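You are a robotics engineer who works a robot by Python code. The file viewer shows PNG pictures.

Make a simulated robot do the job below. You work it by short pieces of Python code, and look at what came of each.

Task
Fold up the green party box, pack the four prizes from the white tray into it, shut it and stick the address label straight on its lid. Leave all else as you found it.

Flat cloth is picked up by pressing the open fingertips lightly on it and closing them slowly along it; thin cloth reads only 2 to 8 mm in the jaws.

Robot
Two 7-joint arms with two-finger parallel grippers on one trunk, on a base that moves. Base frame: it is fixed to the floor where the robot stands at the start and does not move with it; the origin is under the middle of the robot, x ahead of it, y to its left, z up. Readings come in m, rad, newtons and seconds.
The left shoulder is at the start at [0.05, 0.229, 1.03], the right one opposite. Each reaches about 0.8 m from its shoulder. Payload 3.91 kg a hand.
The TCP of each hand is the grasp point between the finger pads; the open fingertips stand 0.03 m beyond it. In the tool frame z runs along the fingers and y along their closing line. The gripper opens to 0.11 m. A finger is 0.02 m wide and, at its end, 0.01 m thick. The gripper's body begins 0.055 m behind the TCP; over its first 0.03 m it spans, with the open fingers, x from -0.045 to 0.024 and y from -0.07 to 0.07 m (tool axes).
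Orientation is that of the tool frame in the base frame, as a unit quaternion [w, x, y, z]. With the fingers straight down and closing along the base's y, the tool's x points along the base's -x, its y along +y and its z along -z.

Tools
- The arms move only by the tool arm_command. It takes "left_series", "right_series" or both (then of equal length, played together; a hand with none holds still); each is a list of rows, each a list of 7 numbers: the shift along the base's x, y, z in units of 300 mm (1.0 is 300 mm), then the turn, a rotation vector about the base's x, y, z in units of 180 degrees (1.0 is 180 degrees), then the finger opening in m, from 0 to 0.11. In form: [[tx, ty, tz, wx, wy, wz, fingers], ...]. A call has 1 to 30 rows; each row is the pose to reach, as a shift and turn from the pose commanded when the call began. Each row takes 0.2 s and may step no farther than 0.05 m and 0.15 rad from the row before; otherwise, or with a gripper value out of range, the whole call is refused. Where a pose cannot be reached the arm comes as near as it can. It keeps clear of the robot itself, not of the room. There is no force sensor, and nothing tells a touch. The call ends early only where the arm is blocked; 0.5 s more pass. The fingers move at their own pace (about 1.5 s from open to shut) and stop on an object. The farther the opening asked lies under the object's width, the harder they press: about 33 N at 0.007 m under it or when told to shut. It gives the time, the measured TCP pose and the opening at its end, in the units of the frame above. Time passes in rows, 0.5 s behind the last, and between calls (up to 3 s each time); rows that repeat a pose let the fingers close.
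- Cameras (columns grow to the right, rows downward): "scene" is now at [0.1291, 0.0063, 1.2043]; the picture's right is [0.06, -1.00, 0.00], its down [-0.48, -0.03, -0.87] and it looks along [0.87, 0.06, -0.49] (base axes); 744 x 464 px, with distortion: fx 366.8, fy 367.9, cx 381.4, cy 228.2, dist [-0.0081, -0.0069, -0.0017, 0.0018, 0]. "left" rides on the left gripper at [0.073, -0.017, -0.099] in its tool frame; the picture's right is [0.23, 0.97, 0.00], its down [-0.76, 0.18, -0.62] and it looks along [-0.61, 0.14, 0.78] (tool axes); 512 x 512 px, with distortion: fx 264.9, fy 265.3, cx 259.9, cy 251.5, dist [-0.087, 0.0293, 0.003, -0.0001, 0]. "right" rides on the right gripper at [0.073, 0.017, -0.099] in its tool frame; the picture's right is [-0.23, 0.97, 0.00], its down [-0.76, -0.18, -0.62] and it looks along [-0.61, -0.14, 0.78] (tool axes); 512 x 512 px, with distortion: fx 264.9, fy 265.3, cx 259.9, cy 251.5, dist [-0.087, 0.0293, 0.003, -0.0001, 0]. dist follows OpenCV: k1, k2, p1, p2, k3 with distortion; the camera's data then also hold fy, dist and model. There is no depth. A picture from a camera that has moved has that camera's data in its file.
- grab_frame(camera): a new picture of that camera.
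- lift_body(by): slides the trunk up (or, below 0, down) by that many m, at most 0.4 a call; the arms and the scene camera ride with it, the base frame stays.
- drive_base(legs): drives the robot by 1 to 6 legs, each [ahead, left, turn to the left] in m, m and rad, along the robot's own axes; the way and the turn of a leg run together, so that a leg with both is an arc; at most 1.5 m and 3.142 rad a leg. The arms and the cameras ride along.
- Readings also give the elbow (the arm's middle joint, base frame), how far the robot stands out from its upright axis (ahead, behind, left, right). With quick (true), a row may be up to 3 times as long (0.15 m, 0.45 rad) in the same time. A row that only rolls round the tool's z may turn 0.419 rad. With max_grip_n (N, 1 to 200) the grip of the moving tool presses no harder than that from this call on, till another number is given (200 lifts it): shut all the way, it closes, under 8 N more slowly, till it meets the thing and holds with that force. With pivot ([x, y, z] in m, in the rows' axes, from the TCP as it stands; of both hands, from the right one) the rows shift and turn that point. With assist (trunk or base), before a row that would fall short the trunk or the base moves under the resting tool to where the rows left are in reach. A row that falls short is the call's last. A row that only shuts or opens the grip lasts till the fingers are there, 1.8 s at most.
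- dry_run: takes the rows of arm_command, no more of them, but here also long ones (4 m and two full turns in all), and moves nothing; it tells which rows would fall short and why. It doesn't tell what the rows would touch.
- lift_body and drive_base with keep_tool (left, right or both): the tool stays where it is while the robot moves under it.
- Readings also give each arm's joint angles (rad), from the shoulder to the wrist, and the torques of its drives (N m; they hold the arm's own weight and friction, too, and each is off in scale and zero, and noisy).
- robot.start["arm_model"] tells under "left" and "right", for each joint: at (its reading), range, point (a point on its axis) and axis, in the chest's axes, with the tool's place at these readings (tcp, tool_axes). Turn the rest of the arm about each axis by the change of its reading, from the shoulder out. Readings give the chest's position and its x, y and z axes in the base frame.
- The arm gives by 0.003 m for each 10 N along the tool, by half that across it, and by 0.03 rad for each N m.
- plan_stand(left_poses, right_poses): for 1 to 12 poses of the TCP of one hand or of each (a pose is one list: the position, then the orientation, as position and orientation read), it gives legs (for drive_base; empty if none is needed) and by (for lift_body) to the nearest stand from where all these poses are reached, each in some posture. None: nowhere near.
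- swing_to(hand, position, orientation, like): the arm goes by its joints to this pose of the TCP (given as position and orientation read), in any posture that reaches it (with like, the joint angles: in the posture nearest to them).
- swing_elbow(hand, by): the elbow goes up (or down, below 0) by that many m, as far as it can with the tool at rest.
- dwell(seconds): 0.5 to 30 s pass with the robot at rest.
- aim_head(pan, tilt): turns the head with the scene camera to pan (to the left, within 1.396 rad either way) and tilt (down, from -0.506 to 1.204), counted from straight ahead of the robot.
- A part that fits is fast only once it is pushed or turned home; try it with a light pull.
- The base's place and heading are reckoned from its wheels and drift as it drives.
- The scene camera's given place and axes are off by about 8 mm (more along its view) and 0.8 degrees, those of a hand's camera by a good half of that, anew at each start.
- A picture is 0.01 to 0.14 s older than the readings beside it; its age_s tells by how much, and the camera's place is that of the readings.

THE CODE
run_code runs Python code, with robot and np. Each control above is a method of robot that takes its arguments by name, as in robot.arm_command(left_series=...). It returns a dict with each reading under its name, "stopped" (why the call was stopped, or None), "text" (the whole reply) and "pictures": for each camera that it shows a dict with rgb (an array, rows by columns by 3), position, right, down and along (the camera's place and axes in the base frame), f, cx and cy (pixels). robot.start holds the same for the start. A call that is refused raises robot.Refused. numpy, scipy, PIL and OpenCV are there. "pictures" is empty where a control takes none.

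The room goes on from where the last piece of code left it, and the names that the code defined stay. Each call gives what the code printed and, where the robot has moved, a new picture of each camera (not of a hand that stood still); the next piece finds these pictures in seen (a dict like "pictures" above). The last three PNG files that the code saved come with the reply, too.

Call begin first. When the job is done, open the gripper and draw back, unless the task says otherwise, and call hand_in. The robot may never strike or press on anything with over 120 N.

Request:
begin()

```text
The code runs in /workdir/runs/start0.
t: 0.0
left_position: [0.5048, 0.2118, 0.9886]
left_orientation: [0.0, 0.0, 1.0, 0.0]
left_grip_width: 0.1099
left_joint angles: [1.62, 0.644, -1.162, 1.475, 1.569, -2.011, 0.838]
left_joint torques: [14.62, -0.01, 5.46, -0.03, -0.03, -0.01, -0.2]
left_elbow: [0.309, 0.3999, 1.0504]
right_position: [0.3888, -0.1479, 0.987]
right_orientation: [0.0, 0.0, 1.0, 0.0]
right_grip_width: 0.1101
right_joint angles: [1.6, 0.661, -1.107, 1.936, -1.361, 2.011, -1.813]
right_joint torques: [11.74, 0.02, 6.33, -1.23, -0.08, -0.03, 0.08]
right_elbow: [0.3055, -0.4081, 1.0436]
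trunk travel left (down, up): [-0.25, 0.253]
robot x, y, heading: [-0.0015, 0.0016, -0.002]
stands out: [0.553, 0.295, 0.473, 0.474]
chest position: [-0.0002, 0.0005, 1.0305]
chest axes: [[1.0, 0.0, 0.0], [0.0, 1.0, 0.0], [0.0, 0.0, 1.0]]
head pan, tilt: [0.063, 0.508]
at 0 s; pictures: scene, right, left
```

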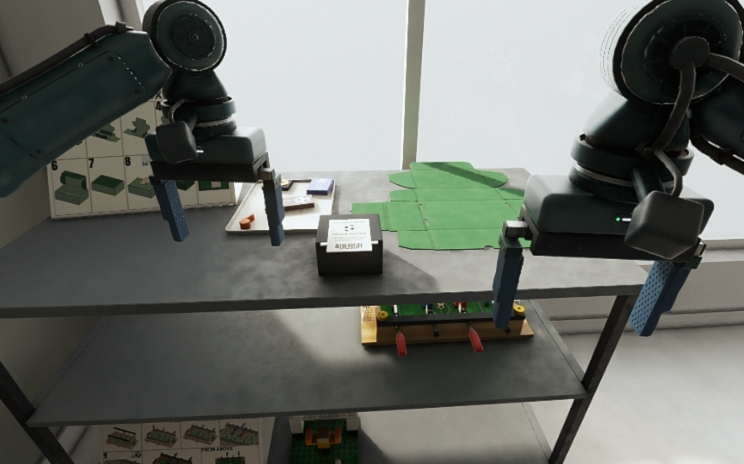

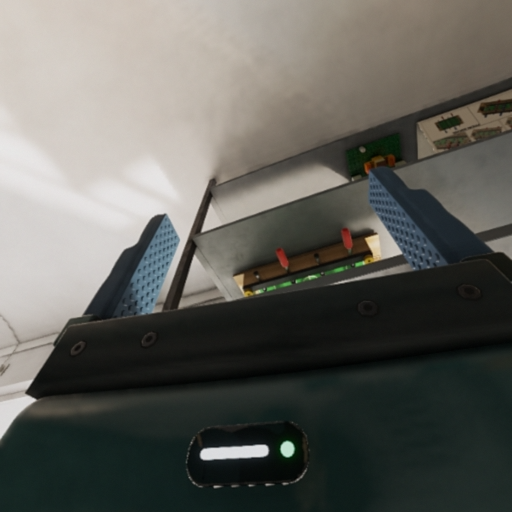

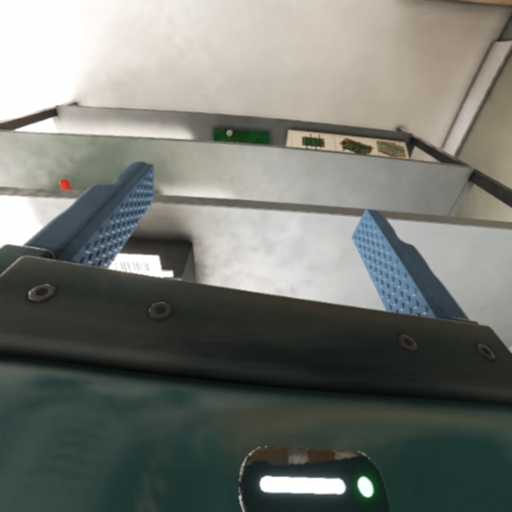

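```python
import pprint
s=robot.start
for k,v in s.items():
    if k=='pictures':
        for c,p in v.items():
            print(c,{a:(b if a!='rgb' else b.shape) for a,b in p.items()})
    else: print(k,':',v)
print([m for m in dir(robot) if not m.startswith('_')])
from PIL import Image
im=Image.fromarray(s['pictures']['scene']['rgb'])
im.resize((1488,928),Image.LANCZOS).save('a.png')
```

```text
stopped : None
text : t: 0.0
left_position: [0.5048, 0.2118, 0.9886]
left_orientation: [0.0, 0.0, 1.0, 0.0]
left_grip_width: 0.1099
left_joint angles: [1.62, 0.644, -1.162, 1.475, 1.569, -2.011, 0.838]
left_joint torques: [14.62, -0.01, 5.46, -0.03, -0.03, -0.01, -0.2]
left_elbow: [0.309, 0.3999, 1.0504]
right_position: [0.3888, -0.1479, 0.987]
right_orientation: [0.0, 0.0, 1.0, 0.0]
right_grip_width: 0.1101
right_joint angles: [1.6, 0.661, -1.107, 1.936, -1.361, 2.011, -1.813]
right_joint torques: [11.74, 0.02, 6.33, -1.23, -0.08, -0.03, 0.08]
right_elbow: [0.3055, -0.4081, 1.0436]
trunk travel left (down, up): [-0.25, 0.253]
robot x, y, heading: [-0.0015, 0.0016, -0.002]
stands out: [0.553, 0.295, 0.473, 0.474]
chest position: [-0.0002, 0.0005, 1.0305]
chest axes: [[1.0, 0.0, 0.0], [0.0, 1.0, 0.0], [0.0, 0.0, 1.0]]
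head pan, tilt: [0.063, 0.508]
t : 0.0
left_position : [0.5048, 0.2118, 0.9886]
left_orientation : [0.0, 0.0, 1.0, 0.0]
left_grip_width : 0.1099
left_joint angles : [1.62, 0.644, -1.162, 1.475, 1.569, -2.011, 0.838]
left_joint torques : [14.62, -0.01, 5.46, -0.03, -0.03, -0.01, -0.2]
left_elbow : [0.309, 0.3999, 1.0504]
right_position : [0.3888, -0.1479, 0.987]
right_orientation : [0.0, 0.0, 1.0, 0.0]
right_grip_width : 0.1101
right_joint angles : [1.6, 0.661, -1.107, 1.936, -1.361, 2.011, -1.813]
right_joint torques : [11.74, 0.02, 6.33, -1.23, -0.08, -0.03, 0.08]
right_elbow : [0.3055, -0.4081, 1.0436]
trunk travel left (down, up) : [-0.25, 0.253]
robot x, y, heading : [-0.0015, 0.0016, -0.002]
stands out : [0.553, 0.295, 0.473, 0.474]
chest position : [-0.0002, 0.0005, 1.0305]
chest axes : [[1.0, 0.0, 0.0], [0.0, 1.0, 0.0], [0.0, 0.0, 1.0]]
head pan, tilt : [0.063, 0.508]
scene {'position': array([0.1291, 0.0063, 1.2043]), 'right': array([ 0.0629, -0.998 ,  0.    ]), 'down': array([-0.4847, -0.0305, -0.8741]), 'along': array([ 0.8724,  0.055 , -0.4857]), 'f': 366.8, 'cx': 381.4, 'cy': 228.2, 'fy': 367.9, 'dist': array([-0.0081, -0.0069, -0.0017,  0.0018,  0.    ]), 'model': 'radial', 'age_s': 0.028, 'rgb': (464, 744, 3)}
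right {'position': array([ 0.3162, -0.1298,  1.0857]), 'right': array([ 0.2287,  0.9736, -0.0014]), 'down': array([ 0.7613, -0.1779,  0.6235]), 'along': array([ 0.6067, -0.1437, -0.7819]), 'f': 264.9, 'cx': 259.9, 'cy': 251.5, 'fy': 265.3, 'dist': array([-0.087 ,  0.0293,  0.003 , -0.0001,  0.    ]), 'model': 'radial', 'age_s': 0.044, 'rgb': (512, 512, 3)}
left {'position': array([0.4315, 0.1934, 1.0868]), 'right': array([-2.258e-01,  9.741e-01,  4.000e-04]), 'down': array([0.7608, 0.1761, 0.6247]), 'along': array([ 0.6085,  0.1413, -0.7809]), 'f': 264.9, 'cx': 259.9, 'cy': 251.5, 'fy': 265.3, 'dist': array([-0.087 ,  0.0293,  0.003 , -0.0001,  0.    ]), 'model': 'radial', 'age_s': 0.025, 'rgb': (512, 512, 3)}
arm_model : {'left': {'at': [1.61932, 0.6442, -1.16239, 1.47463, 1.5687, -2.0101, 0.83811], 'range': [[-1.15192, 2.96706], [-0.40143, 2.56563], [-2.56563, 2.56563], [0.03491, 2.51327], [-2.86234, 2.86234], [-2.00713, 2.00713], [-3.00197, 3.00197]], 'point': [[0.05, 0.1646, 0.0], [0.05, 0.229, 0.0], [0.1243, 0.2849, 0.0036], [0.3082, 0.4005, 0.0205], [0.3812, 0.3493, 0.0613], [0.5047, 0.212, 0.148], [0.5047, 0.212, 0.093]], 'axis': [[0.0, -1.0, 0.0], [-0.0486, 0.0, 0.9988], [-0.7986, -0.6005, -0.0388], [0.2828, -0.3176, -0.9051], [-0.6054, 0.6728, -0.4253], [-0.7434, -0.6689, 0.0], [0.0, 0.0, 1.0]], 'slides': [False, False, False, False, False, False, False], 'tcp': [0.5047, 0.212, -0.042], 'tool_axes': [[-1.0, 0.0, 0.0], [0.0, 1.0, 0.0], [0.0, 0.0, -1.0]]}, 'right': {'at': [1.60012, 0.66096, -1.10602, 1.93627, -1.36205, 2.00992, -1.8141], 'range': [[-1.15192, 2.96706], [-0.40143, 2.56563], [-2.56563, 2.56563], [0.03491, 2.51327], [-2.86234, 2.86234], [-2.00713, 2.00713], [-3.00197, 3.00197]], 'point': [[0.05, -0.1646, 0.0], [0.05, -0.229, 0.0], [0.1234, -0.2861, 0.0022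], [0.3053, -0.4052, 0.0165], [0.3448, -0.3273, 0.0611], [0.3893, -0.1481, 0.1478], [0.3893, -0.1481, 0.0928]], 'axis': [[0.0, -1.0, 0.0], [0.0294, 0.0, -0.9996], [0.789, -0.6139, 0.0232], [-0.3014, -0.3539, 0.8854], [0.218, 0.8784, 0.4253], [-0.9706, 0.2409, 0.0], [0.0, 0.0001, -1.0]], 'slides': [False, False, False, False, False, False, False], 'tcp': [0.3893, -0.1481, -0.0422], 'tool_axes': [[-1.0, -0.0001, 0.0], [-0.0001, 1.0, 0.0001], [0.0, 0.0001, -1.0]]}}
['Refused', 'start']
at 0 s; pictures: a.png
```

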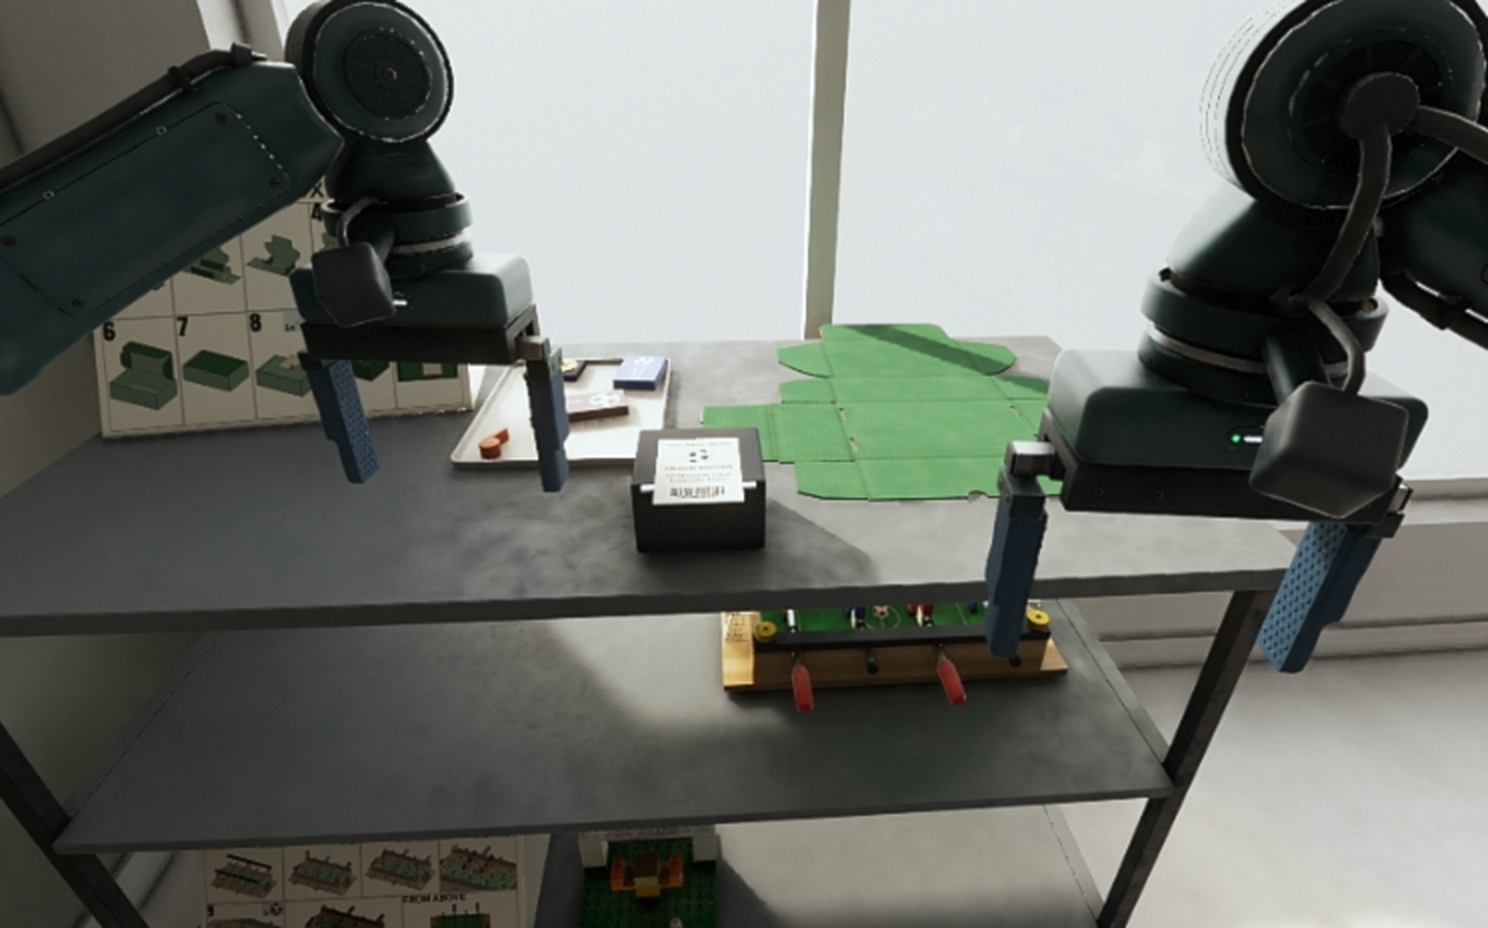

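```python
lib = r'''
import numpy as np, cv2
from PIL import Image
from scipy.spatial.transform import Rotation as Rot, Slerp
np.set_printoptions(precision=4,suppress=True,linewidth=150)
def q2R(q): return Rot.from_quat([q[1],q[2],q[3],q[0]]).as_matrix()
def R2q(R):
    q=Rot.from_matrix(R).as_quat(); return [float(q[3]),float(q[0]),float(q[1]),float(q[2])]
def rv(v): return Rot.from_rotvec(np.array(v,float)).as_matrix()
def Rx(d): return rv([np.radians(d),0,0])
def Ry(d): return rv([0,np.radians(d),0])
def Rz(d): return rv([0,0,np.radians(d)])
RD=np.array([[-1.,0,0],[0,1,0],[0,0,-1]])
def unit(v): v=np.array(v,float); return v/np.linalg.norm(v)
def mkR(z,y):
    z=unit(z); y=np.array(y,float); y=unit(y-z*(y@z)); return np.column_stack([np.cross(y,z),y,z])
def K(p): return np.array([[p['f'],0,p['cx']],[0,p['fy'],p['cy']],[0,0,1.]])
def camR(p): return np.column_stack([p['right'],p['down'],p['along']])
def ray(p,uv):
    uv=np.array(uv,float).reshape(-1,1,2)
    n=cv2.undistortPointsIter(uv,K(p),np.array(p['dist'],float),None,None,(3,50,1e-9)).reshape(-1,2)
    d=np.c_[n,np.ones(len(n))]@camR(p).T
    return d/np.linalg.norm(d,axis=1,keepdims=True)
def onz(p,uv,z):
    d=ray(p,uv); o=np.array(p['position']); r=o+d*((z-o[2])/d[:,2])[:,None]
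    return r[0] if len(r)==1 else r
def onplane(p,uv,p0,n):
    d=ray(p,uv); o=np.array(p['position']); n=np.array(n,float); r=o+d*(((np.array(p0)-o)@n)/(d@n))[:,None]
    return r[0] if len(r)==1 else r
def proj(p,X):
    X=np.array(X,float).reshape(-1,3); c=(X-np.array(p['position']))@camR(p)
    uv,_=cv2.projectPoints(c,np.zeros(3),np.zeros(3),K(p),np.array(p['dist'],float))
    uv=uv.reshape(-1,2); uv[c[:,2]<0.005]=-1e4
    r=np.hypot(c[:,0],c[:,1])/np.maximum(c[:,2],1e-6); uv[r>1.9]=-1e4
    return uv
def tri(obs):
    A=np.zeros((3,3));b=np.zeros(3)
    for p,uv in obs:
        d=ray(p,uv)[0];M=np.eye(3)-np.outer(d,d);A+=M;b+=M@np.array(p['position'])
    X=np.linalg.solve(A,b)
    return X,[np.round(proj(p,X)[0]-np.array(uv),1) for p,uv in obs]
def crop(p,box=None,s=3,name='a.png',grid=0,gain=1.0,gamma=1.0,pts=None,lines=None,rot=False):
    im=p['rgb'] if isinstance(p,dict) else p
    if box is None: box=(0,0,im.shape[1],im.shape[0])
    x0,y0,x1,y1=box
    a=im[y0:y1,x0:x1].astype(np.float32)/255
    a=np.clip(a*gain,0,1)**gamma
    a=cv2.resize((a*255).astype(np.uint8),None,fx=s,fy=s,interpolation=cv2.INTER_CUBIC)
    T=lambda u,v:(int(round((u-x0+.5)*s-.5)),int(round((v-y0+.5)*s-.5)))
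    if grid:
        for u in range((x0//grid+1)*grid,x1,grid):
            X=T(u,0)[0]; cv2.line(a,(X,0),(X,8),(255,255,0),1); cv2.putText(a,str(u),(X-12,22),0,0.4,(255,60,60),1)
            for v in range((y0//grid+1)*grid,y1,grid): cv2.circle(a,T(u,v),1,(255,0,255),-1)
        for v in range((y0//grid+1)*grid,y1,grid):
            Y=T(0,v)[1]; cv2.line(a,(0,Y),(8,Y),(255,255,0),1); cv2.putText(a,str(v),(10,Y+4),0,0.4,(255,60,60),1)
    if pts is not None:
        for u,v in proj(p,pts): cv2.circle(a,T(u,v),3,(255,0,0),1)
    if lines is not None:
        for L in lines:
            L=np.array(L,float)
            for i in range(len(L)-1):
                uv=proj(p,np.linspace(L[i],L[i+1],8))
                for j in range(7):
                    if uv[j,0]>-5e3 and uv[j+1,0]>-5e3: cv2.line(a,T(*uv[j]),T(*uv[j+1]),(255,0,255),1,cv2.LINE_AA)
    if rot: a=a[::-1,::-1].copy()
    if name: Image.fromarray(a).save(name)
    return a
def ortho(p,xr,yr,z,res=0.0005,name='o.png',grid=0.05,gain=1.0,gamma=1.0,lines=None):
    xs=np.arange(xr[1],xr[0],-res); ys=np.arange(yr[1],yr[0],-res)
    X,Y=np.meshgrid(xs,ys,indexing='ij'); P=np.stack([X,Y,np.full_like(X,z)],-1).reshape(-1,3)
    c=(P-np.array(p['position']))@camR(p); x=c[:,0]/c[:,2]; y=c[:,1]/c[:,2]; r2=x*x+y*y
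    k1,k2,p1,p2,k3=p['dist']; f=1+k1*r2+k2*r2**2
    u=p['f']*(x*f+2*p1*x*y+p2*(r2+2*x*x))+p['cx']; v=p['fy']*(y*f+p1*(r2+2*y*y)+2*p2*x*y)+p['cy']
    u[(c[:,2]<0)|(r2>3.5)]=-10
    a=cv2.remap(p['rgb'],u.reshape(X.shape).astype(np.float32),v.reshape(X.shape).astype(np.float32),cv2.INTER_CUBIC)
    a=((np.clip(a.astype(np.float32)/255*gain,0,1)**gamma)*255).astype(np.uint8)
    T=lambda x,y:(int(round((yr[1]-y)/res)),int(round((xr[1]-x)/res)))
    if grid:
        for gx in np.arange(np.ceil(xr[0]/grid)*grid,xr[1],grid):
            cv2.putText(a,'%.2f'%gx,(2,T(gx,0)[1]+4),0,0.4,(255,60,60),1)
            for gy in np.arange(np.ceil(yr[0]/grid)*grid,yr[1],grid): cv2.drawMarker(a,T(gx,gy),(255,0,255),cv2.MARKER_CROSS,5,1)
        for gy in np.arange(np.ceil(yr[0]/grid)*grid,yr[1],grid): cv2.putText(a,'%.2f'%gy,(T(0,gy)[0]-15,12),0,0.4,(255,60,60),1)
    if lines is not None:
        for L in lines:
            for i in range(len(L)-1): cv2.line(a,T(*L[i][:2]),T(*L[i+1][:2]),(255,0,0),1,cv2.LINE_AA)
    if name: Image.fromarray(a).save(name)
    return a
'''
open('lib.py','w').write(lib); exec(lib)
S={'last':robot.start}
CMD={h:[np.array(robot.start[h+'_position']),q2R(robot.start[h+'_orientation']),0.11] for h in('left','right')}
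def upd(r):
    S['last']=r
    return r
def meas(h):
    r=S['last']; return np.array(r[h+'_position']),q2R(r[h+'_orientation'])
def sync(h=None):
    for k in ([h] if h else ('left','right')):
        CMD[k][0],CMD[k][1]=meas(k)
def show(hs=('left','right')):
    r=S['last']
    for h in hs:
        p,R=meas(h)
        print(h,'p',p,'err mm',np.round((p-CMD[h][0])*1000,1),'rot err',np.round(np.degrees(Rot.from_matrix(R@CMD[h][1].T).as_rotvec()),1),'g',r[h+'_grip_width'],'q',r[h+'_joint angles'])
    if r['stopped']: print('STOPPED',r['stopped'])
r=upd(robot.lift_body(by=0.2)); print(r['text']); sync()
rows=lambda d,n:[[*(np.array(d)*(i+1)/n/0.3),0,0,0,0.11] for i in range(n)]
r=upd(robot.arm_command(left_series=rows([-0.15,0.2,-0.05],8),right_series=rows([-0.03,-0.25,-0.05],8))); print(r['text']); sync()
```

```text
t: 3.0
left_position: [0.5049, 0.2126, 1.1885]
left_orientation: [0.0, 0.0, 1.0, 0.0]
left_grip_width: 0.1099
left_joint angles: [1.627, 0.644, -1.169, 1.471, 1.574, -2.007, 0.838]
left_joint torques: [15.57, -0.65, 5.44, 0.18, 0.08, -0.2, -0.22]
left_elbow: [0.3067, 0.4018, 1.2513]
right_position: [0.3897, -0.1482, 1.1883]
right_orientation: [0.0, 0.0, 1.0, 0.0]
right_grip_width: 0.1101
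right_joint angles: [1.606, 0.661, -1.107, 1.934, -1.358, 2.011, -1.815]
right_joint torques: [12.19, -0.42, 6.61, -1.45, 0.01, 0.05, 0.09]
right_elbow: [0.3068, -0.4034, 1.2451]
trunk travel left (down, up): [-0.45, 0.053]
robot x, y, heading: [-0.0015, 0.0016, -0.002]
stands out: [0.553, 0.295, 0.473, 0.474]
chest position: [-0.0011, -0.0, 1.2282]
chest axes: [[1.0, 0.0, -0.0001], [0.0, 1.0, 0.0], [0.0001, 0.0, 1.0]]
head pan, tilt: [0.063, 0.508]
t: 5.1
left_position: [0.353, 0.4106, 1.1386]
left_orientation: [0.001, 0.001, 1.0, 0.0]
left_grip_width: 0.1099
left_joint angles: [1.66, 1.489, -1.342, 1.988, 1.71, -1.855, 0.518]
left_joint torques: [7.15, -0.88, 5.33, -1.06, -0.13, -0.15, -0.17]
left_elbow: [0.0954, 0.5345, 1.2395]
right_position: [0.3587, -0.3976, 1.1385]
right_orientation: [0.0, -0.001, 1.0, 0.001]
right_grip_width: 0.1101
right_joint angles: [1.606, 1.456, -1.283, 1.997, -1.428, 1.861, -2.58]
right_joint torques: [6.61, -0.77, 6.65, -0.71, -0.15, 0.07, 0.11]
right_elbow: [0.1031, -0.534, 1.2425]
left joints allow a turn about the tool's z of: [3.491, -2.443]
right joints allow a turn about the tool's z of: [5.585, -0.349]
trunk travel left (down, up): [-0.45, 0.053]
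robot x, y, heading: [-0.0015, 0.0016, -0.002]
stands out: [0.404, 0.295, 0.597, 0.597]
chest position: [-0.0006, -0.001, 1.2316]
chest axes: [[1.0, 0.0, 0.0], [0.0, 1.0, 0.0], [0.0, 0.0, 1.0]]
head pan, tilt: [0.063, 0.508]
at 5 s; pictures: scene, right, left
```

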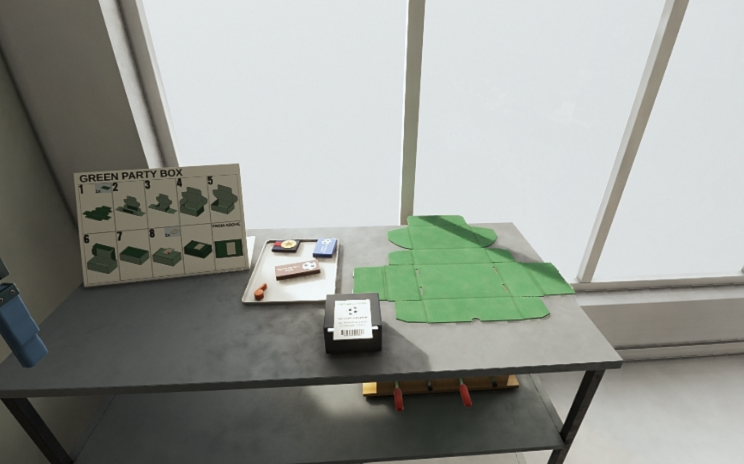

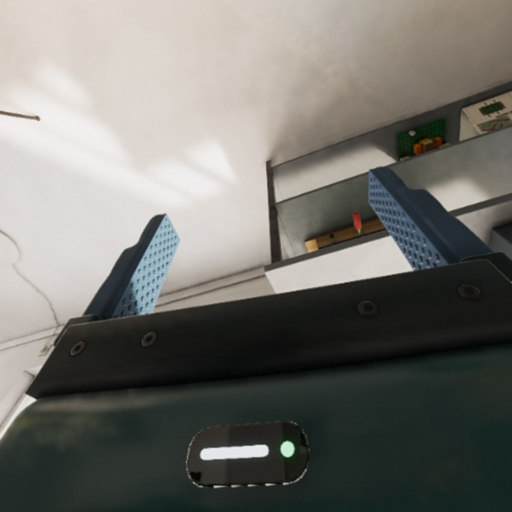

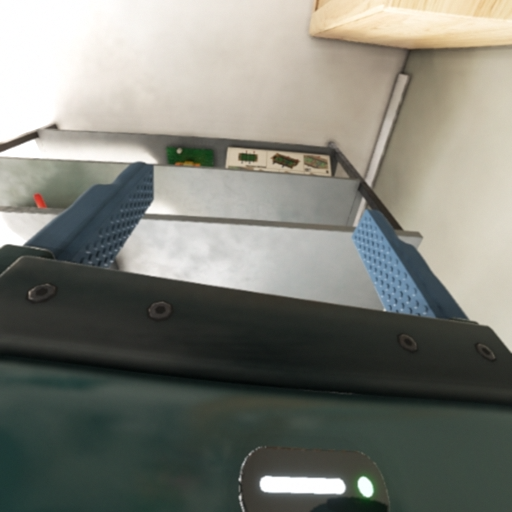

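```python
p0=robot.start['pictures']['scene']; p1=seen['scene']
crop(p1,(60,150,270,300),6,'a.png',gamma=0.7)
crop(p1,(230,200,630,380),4,'b.png',grid=20)
crop(p0,(200,140,660,310),3,'c.png',grid=20)
print(p1['position'],p1['along'])
```

```text
[0.129  0.0064 1.4062] [ 0.8725  0.0549 -0.4856]
at 5 s; pictures: a.png, b.png, c.png
```

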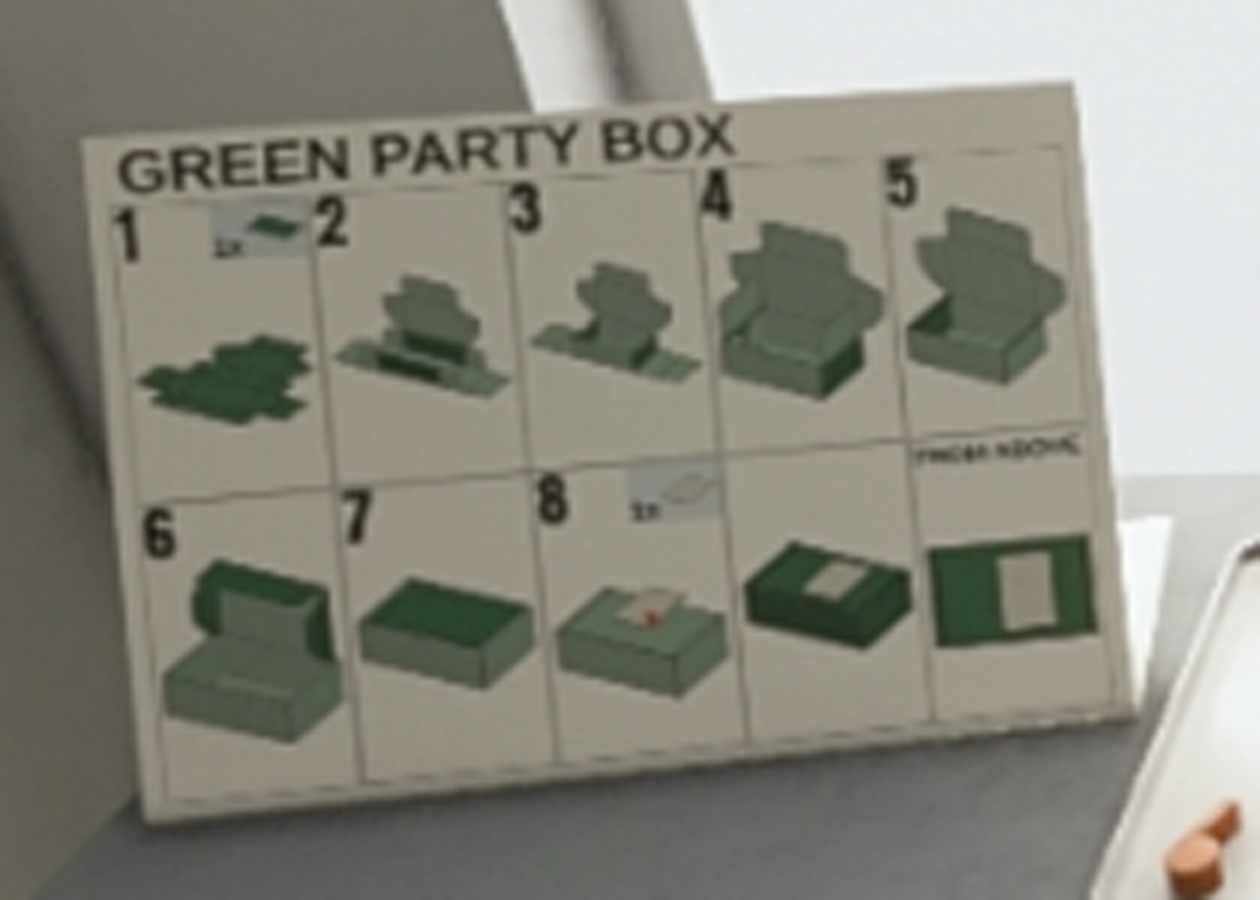

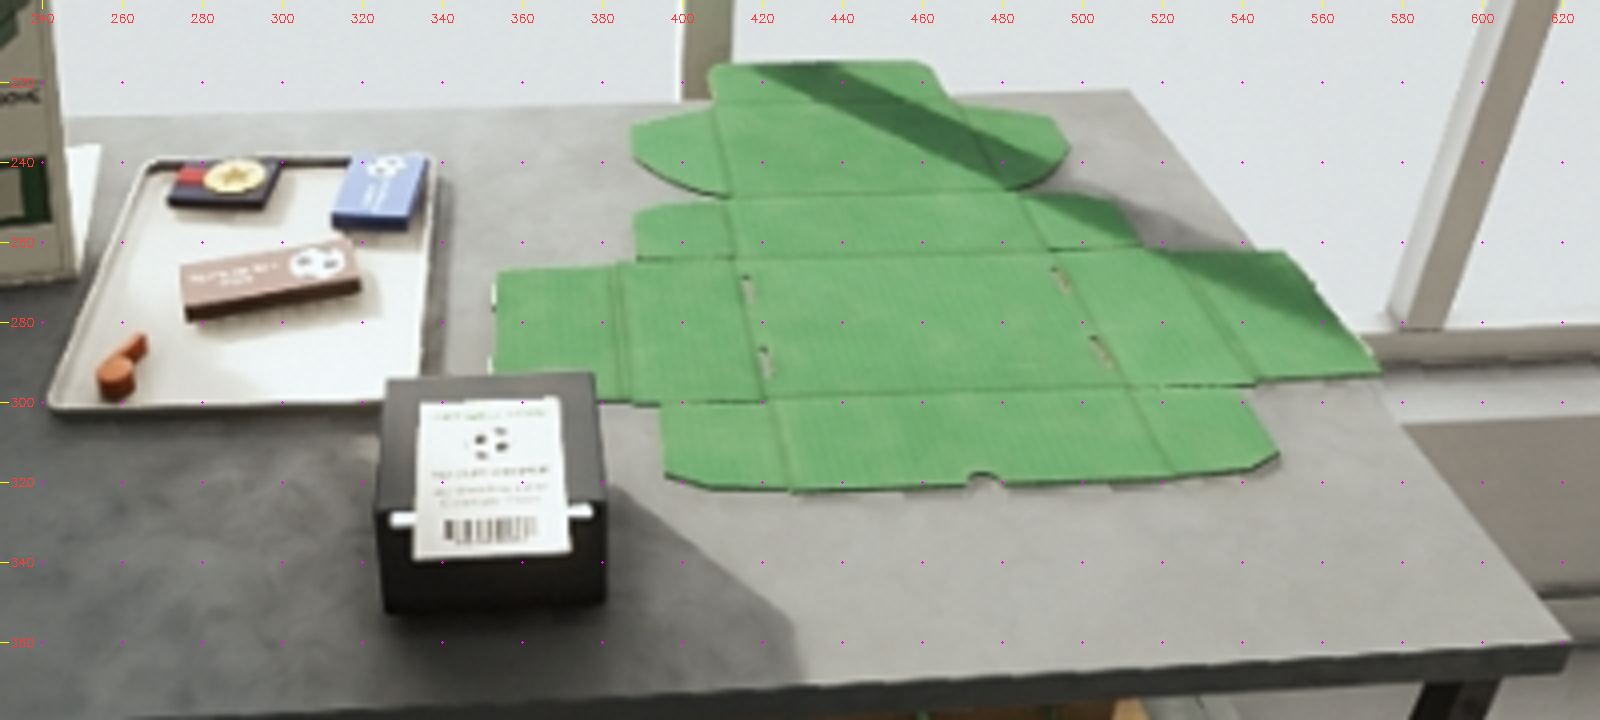

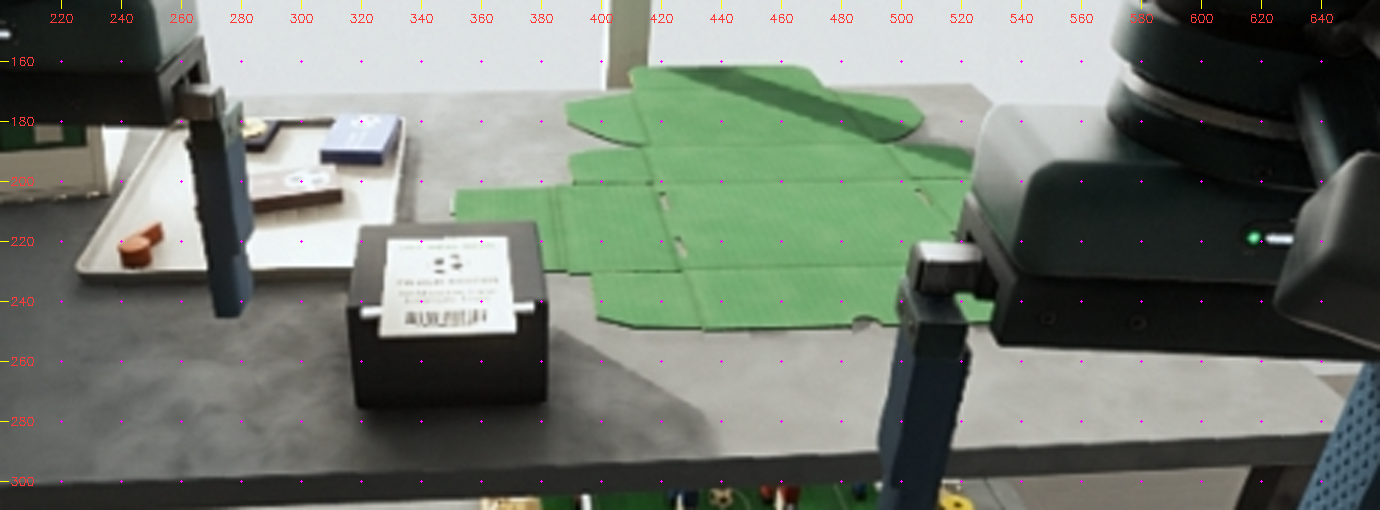

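```python
for a,b in [((426,221.5),(421,290)),((421,206.5),(416.5,271.5)),((434,249),(427.5,322)),((524,167.5),(511.5,222)),((225,229),(241.5,301.5)),((318,275),(326,352.5)),((327,251),(333,339)),((369,219),(369,299))]:
    print(tri([(p0,a),(p1,b)]))
```

```text
(array([ 0.8923, -0.0496,  0.8009]), [array([-0.2, -0. ]), array([0.2, 0. ])])
(array([ 0.9761, -0.0402,  0.7992]), [array([-0.4, -0. ]), array([0.4, 0. ])])
(array([ 0.7793, -0.0615,  0.7969]), [array([-0.3, -0. ]), array([0.2, 0. ])])
(array([ 1.2985, -0.3829,  0.7954]), [array([-0.9, -0.1]), array([0.8, 0.2])])
(array([0.8005, 0.3908, 0.816 ]), [array([-0.4,  0.1]), array([ 0.4, -0.1])])
(array([0.6708, 0.1582, 0.7998]), [array([-0.1,  0. ]), array([ 0.1, -0. ])])
(array([0.6398, 0.1314, 0.873 ]), [array([-1. ,  0.1]), array([ 0.8, -0.1])])
(array([0.7679, 0.0728, 0.8684]), [array([-0.9,  0. ]), array([ 0.8, -0. ])])
at 5 s; pictures: none, as the robot has not moved
```

```python
ortho(p1,(0.5,1.4),(-0.55,0.95),0.798,res=0.001,name='a.png',grid=0.1)
```

```text
at 5 s; pictures: a.png
```

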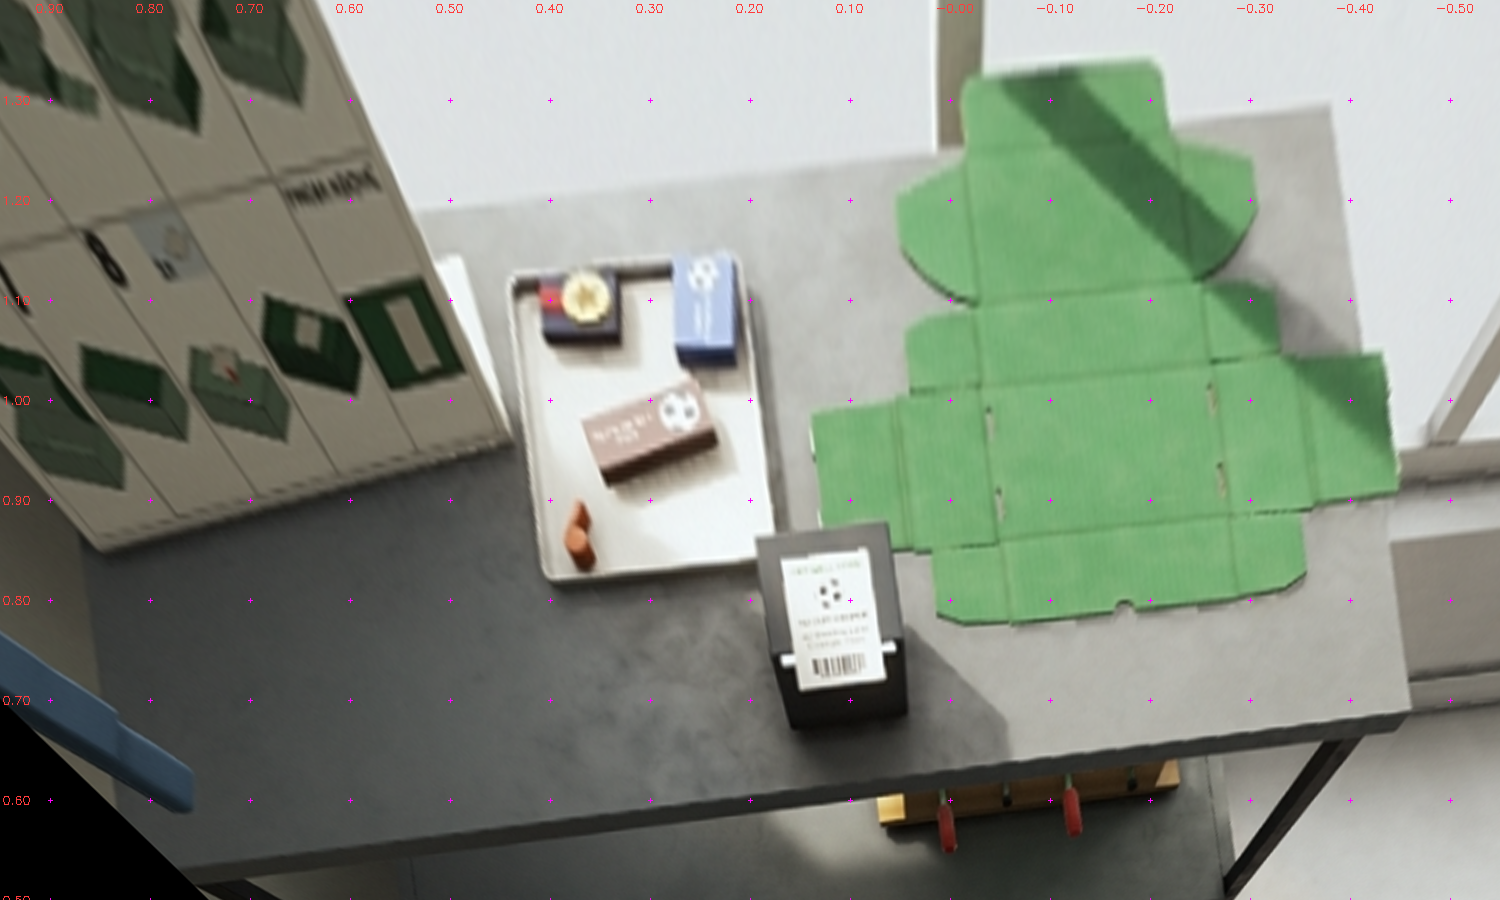

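```python
lib2 = r'''
def _interp(a,b,n):
    sl=Slerp([0,1],Rot.from_matrix([a[1],b[1]]))
    return [(a[0]+(b[0]-a[0])*(i+1)/n, sl((i+1)/n).as_matrix(), b[2]) for i in range(n)]
def _n(a,b,step,astep):
    return max(1,int(np.ceil(np.linalg.norm(b[0]-a[0])/step-1e-6)),int(np.ceil(Rot.from_matrix(b[1]@a[1].T).magnitude()/astep-1e-6)))
def _fill(h,wps):
    cur=tuple(CMD[h]); out=[]
    for w in wps:
        w=list(w) if w is not None else []
        w+= [None]*(3-len(w))
        cur=(cur[0] if w[0] is None else np.array(w[0],float), cur[1] if w[1] is None else np.array(w[1]), cur[2] if w[2] is None else float(w[2]))
        out.append(cur)
    return out
def plan(L=None,R=None,step=0.03,astep=0.12):
    W={h:_fill(h,w) for h,w in (('left',L),('right',R)) if w is not None}
    m=max(len(w) for w in W.values())
    for h in W: W[h]+= [W[h][-1]]*(m-len(W[h]))
    cur={h:tuple(CMD[h]) for h in W}; rows={h:[] for h in W}
    for i in range(m):
        n=max(_n(cur[h],W[h][i],step,astep) for h in W)
        for h in W:
            rows[h]+=_interp(cur[h],W[h][i],n); cur[h]=W[h][i]
    return rows
def _rel(h,rows):
    p0,R0,_=CMD[h]
    return [[*map(float,(p-p0)/0.3),*map(float,Rot.from_matrix(R@R0.T).as_rotvec()/np.pi),float(g)] for p,R,g in rows]
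def move(L=None,R=None,step=0.03,astep=0.12,v=True,**kw):
    rows=plan(L,R,step,astep); n=len(next(iter(rows.values()))); i=0
    while i<n:
        j=min(n,i+30)
        for h in rows:
            for k in range(i,j):
                if Rot.from_matrix(rows[h][k][1]@CMD[h][1].T).magnitude()>2.9: j=k; break
        r=upd(robot.arm_command(**{h+'_series':_rel(h,rows[h][i:j]) for h in rows},**kw))
        for h in rows: CMD[h]=list(rows[h][j-1])
        if r['stopped']:
            print('STOPPED in rows',i,j,'of',n,':',r['stopped']); show(list(rows)); 
            for h in rows: sync(h)
            raise RuntimeError('stopped')
        i=j
    if v: show(list(rows))
    return r
def dry(L=None,R=None):
    W={h:_fill(h,w) for h,w in (('left',L),('right',R)) if w is not None}
    r=robot.dry_run(**{h+'_series':_rel(h,W[h]) for h in W}); print(r['text']); return r
def grip(h,g,**kw):
    return move(**{h[0].upper():[(None,None,g)]},**kw)
def grab(c):
    r=robot.grab_frame(camera=c); return r['pictures'][c]
def swing(h,p,R,like=None):
    kw={} if like is None else {'like':[float(x) for x in like]}
    r=upd(robot.swing_to(hand=h,position=[float(x) for x in p],orientation=R2q(R),**kw))
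    CMD[h][0]=np.array(p,float); CMD[h][1]=np.array(R); show([h])
    if r['stopped']: sync(h); raise RuntimeError('stopped')
    return r
def head(pan,tilt): return upd(robot.aim_head(pan=pan,tilt=tilt))
'''
open('lib2.py','w').write(lib2); exec(lib2)
r=head(0.0,1.2)
```

```text
at 7 s; pictures: scene
```

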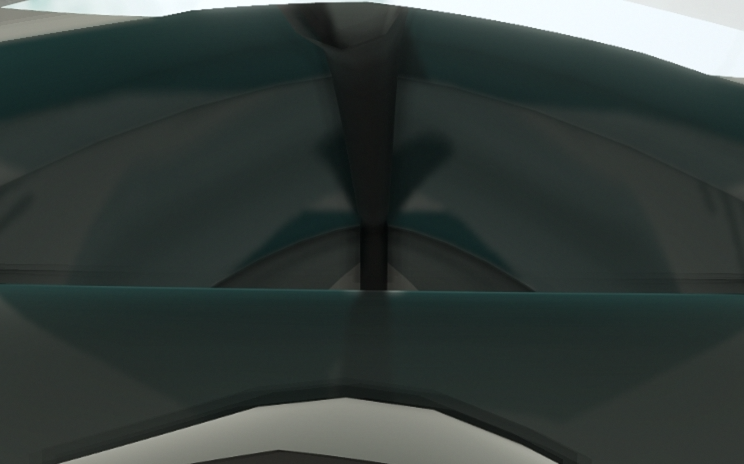

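```python
r=head(0.0,0.8)
move(R=[([0.33,-0.25,1.05],Ry(35)@RD)])
print(S['last']['text'])
```

```text
right p [ 0.3296 -0.2505  1.0502] err mm [-0.4 -0.5  0.2] rot err [-0.4  0.2  0.2] g 0.1101 q [1.485, 0.977, -1.56, 1.887, -1.138, 1.901, -2.157]
t: 9.4
left_position: [0.3534, 0.4103, 1.1387]
left_orientation: [0.0, 0.0, 1.0, 0.0]
left_grip_width: 0.1099
left_joint angles: [1.632, 1.487, -1.319, 1.988, 1.705, -1.854, 0.522]
left_joint torques: [7.56, -0.13, 5.55, -0.39, 0.02, -0.13, -0.27]
left_elbow: [0.0955, 0.5369, 1.2412]
right_position: [0.3296, -0.2505, 1.0502]
right_orientation: [-0.302, -0.001, 0.953, -0.004]
right_grip_width: 0.1101
right_joint angles: [1.485, 0.977, -1.56, 1.887, -1.138, 1.901, -2.157]
right_joint torques: [10.79, 0.98, 6.98, 0.28, 0.36, 0.21, 0.02]
right_elbow: [0.2393, -0.4731, 1.2179]
right joints allow a turn about the tool's z of: [5.411, -0.873]
trunk travel left (down, up): [-0.45, 0.053]
robot x, y, heading: [-0.0015, 0.0016, -0.002]
stands out: [0.497, 0.295, 0.597, 0.537]
chest position: [0.0001, 0.0002, 1.2342]
chest axes: [[1.0, -0.0001, 0.0002], [0.0001, 1.0, 0.0], [-0.0002, 0.0, 1.0]]
head pan, tilt: [0.0, 0.798]
at 9 s; pictures: scene, right
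```

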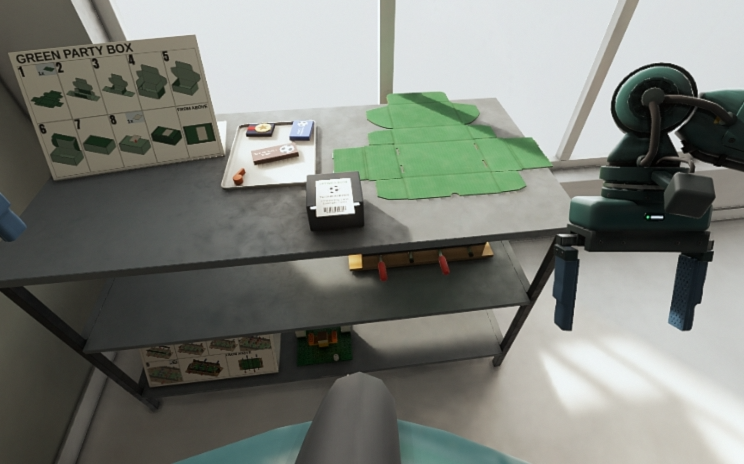

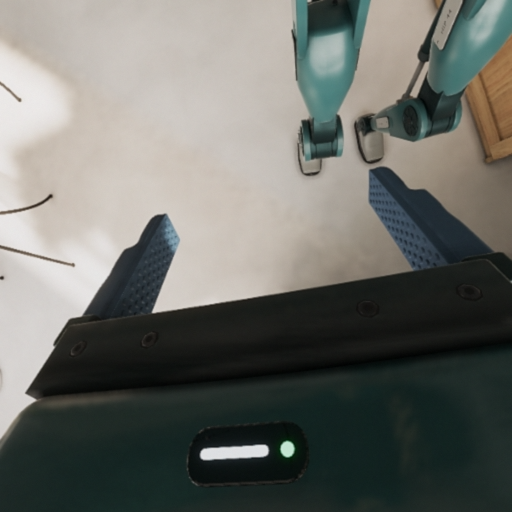

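```python
move(R=[([0.36,-0.38,1.14],RD)])
r=upd(robot.drive_base(legs=[[0.2,0.0,0.129]])); print(r['text']); sync()
print(tri([(p0,(235,204.5)),(p1,(249,269))]), tri([(p0,(51,218)),(p1,(84,286.5))]))
pp=grab('scene')
print(onplane(p1,[(74,172),(239,163)],[0.95,0.44,0.8],[-0.95,-0.25,0.2]))
```

```text
right p [ 0.3583 -0.3798  1.1386] err mm [-1.7  0.2 -1.4] rot err [-0.2  0.   0. ] g 0.1101 q [1.653, 1.422, -1.337, 2.028, -1.421, 1.85, -2.515]
t: 12.9
left_position: [0.4998, 0.4631, 1.138]
left_orientation: [0.0, -0.063, 0.998, 0.0]
left_grip_width: 0.1099
left_joint angles: [1.632, 1.487, -1.319, 1.988, 1.707, -1.854, 0.522]
left_joint torques: [7.59, 0.12, 5.48, -0.72, 0.0, 0.0, -0.22]
left_elbow: [0.2271, 0.5553, 1.24]
right_position: [0.6029, -0.3208, 1.1372]
right_orientation: [-0.001, -0.063, 0.998, -0.003]
right_grip_width: 0.1101
right_joint angles: [1.653, 1.422, -1.337, 2.028, -1.421, 1.852, -2.513]
right_joint torques: [6.91, -0.51, 6.67, -1.01, -0.07, -0.02, 0.08]
right_elbow: [0.3797, -0.5056, 1.2453]
trunk travel left (down, up): [-0.454, 0.049]
robot x, y, heading: [0.1998, 0.0075, 0.123]
stands out: [0.407, 0.295, 0.597, 0.595]
chest position: [0.2005, 0.0102, 1.2329]
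chest axes: [[0.9921, 0.1252, -0.0004], [-0.1252, 0.9921, -0.0002], [0.0003, 0.0002, 1.0]]
head pan, tilt: [0.0, 0.798]
(array([0.9565, 0.4362, 0.7998]), [array([0.1, 0. ]), array([-0.1,  0. ])]) (array([0.8364, 0.8355, 0.8091]), [array([-0.1,  0.1]), array([ 0.2, -0. ])])
[[0.9161 0.8061 1.0966]
 [1.0138 0.4318 1.093 ]]
at 13 s; pictures: scene, right, left
```

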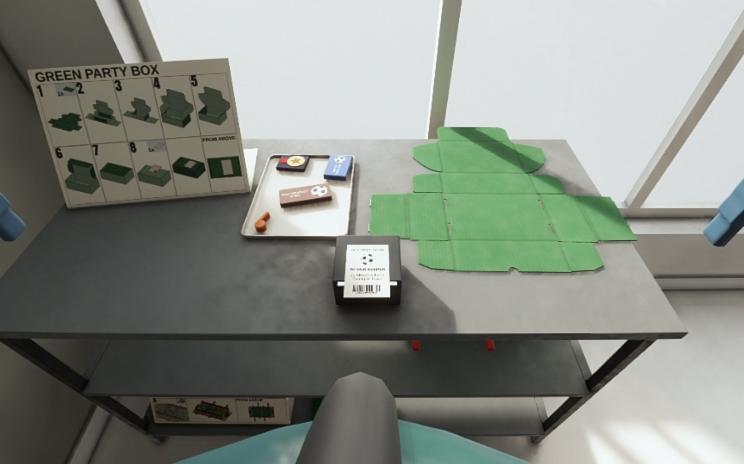

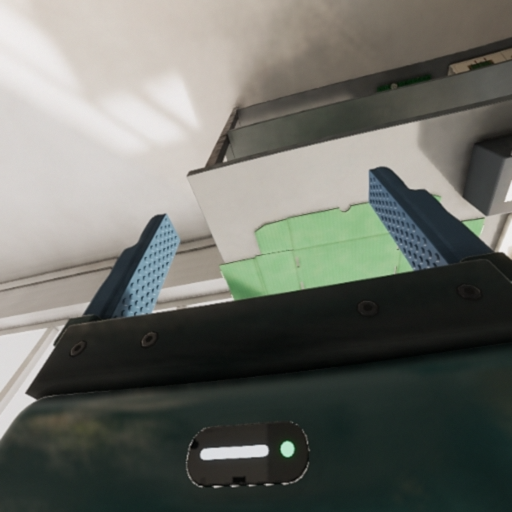

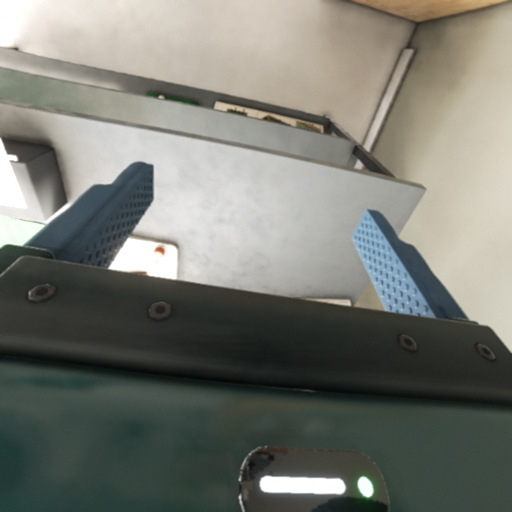

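```python
CAMOFF={'left':np.array([0.073,-0.017,-0.099]),'right':np.array([0.073,0.017,-0.099])}
R=Rz(17)@Ry(-58)@RD
cam=np.array([0.69,0.555,1.02]); p=cam-R@CAMOFF['left']; print(p)
move(L=[([0.62,0.53,1.08],R),(p,R)])
pl=grab('left'); crop(pl,(0,0,512,330),3,'a.png',rot=True,gamma=0.8)
```

```text
[0.8023 0.6071 1.0294]
left p [0.7996 0.6064 1.0292] err mm [-2.7 -0.7 -0.2] rot err [ 0.2 -0.  -0.1] g 0.1099 q [1.41, 1.044, -1.682, 1.112, 1.019, -0.368, 0.682]
at 17 s; pictures: scene, left, a.png
```

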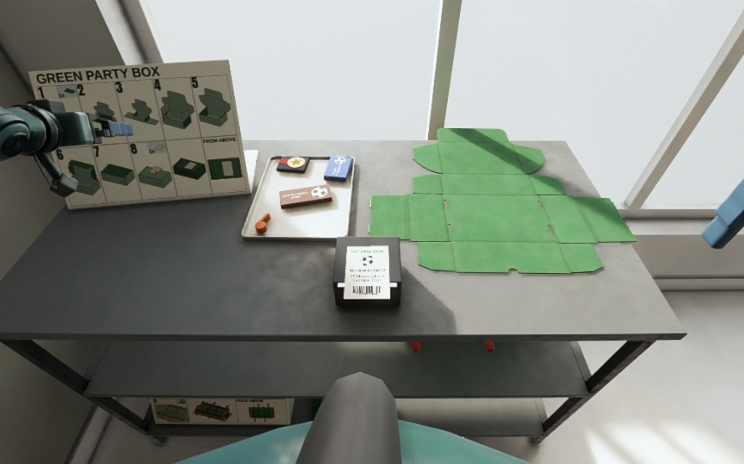

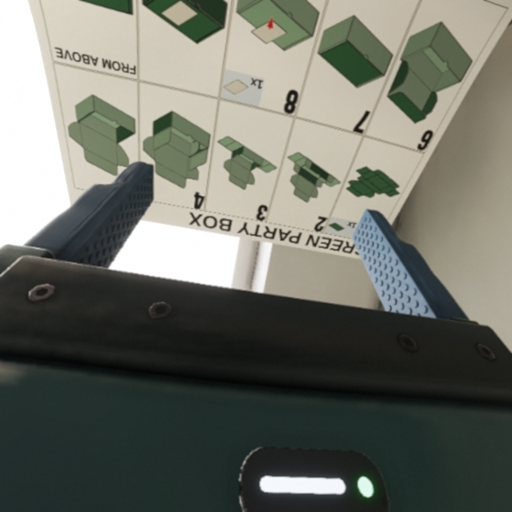

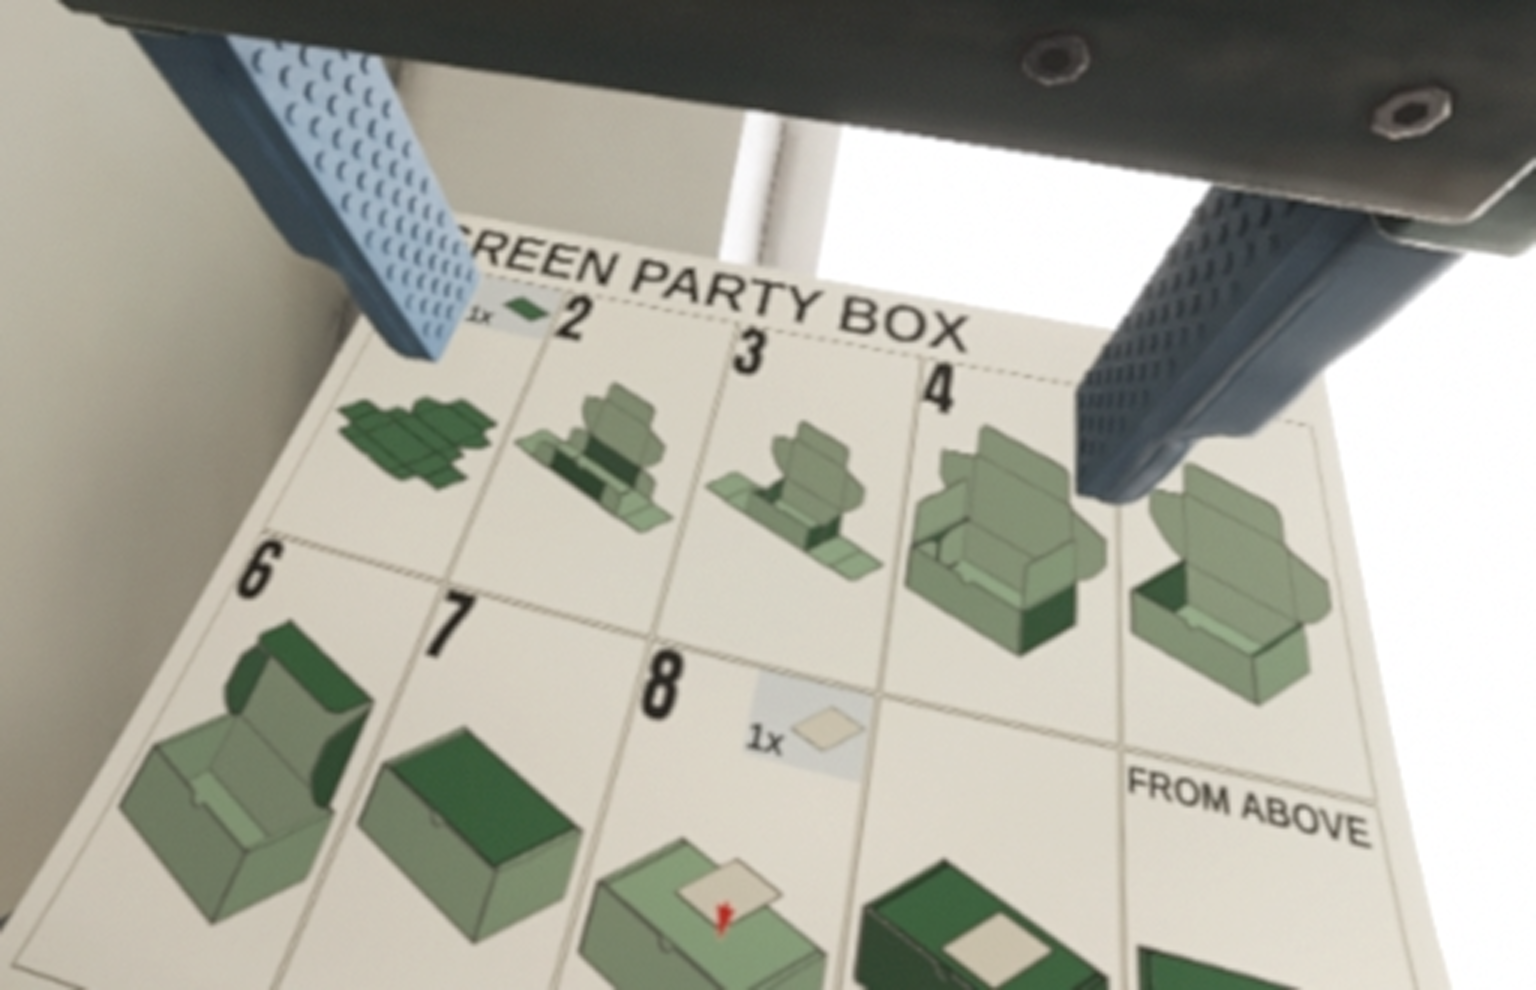

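```python
R=Rz(5)@Ry(-55)@RD
cam=np.array([0.73,0.50,0.94]); p=cam-R@CAMOFF['left']; print(p)
move(L=[(p,R)])
pl=grab('left'); crop(pl,(0,0,512,330),3,'a.png',rot=True,gamma=0.8)
```

```text
[0.851  0.5277 0.943 ]
left p [0.8478 0.5262 0.9441] err mm [-3.2 -1.5  1.1] rot err [ 0.2 -0.1  0.1] g 0.1099 q [1.283, 0.78, -1.714, 0.846, 1.517, -0.218, 0.141]
at 19 s; pictures: scene, left, a.png
```

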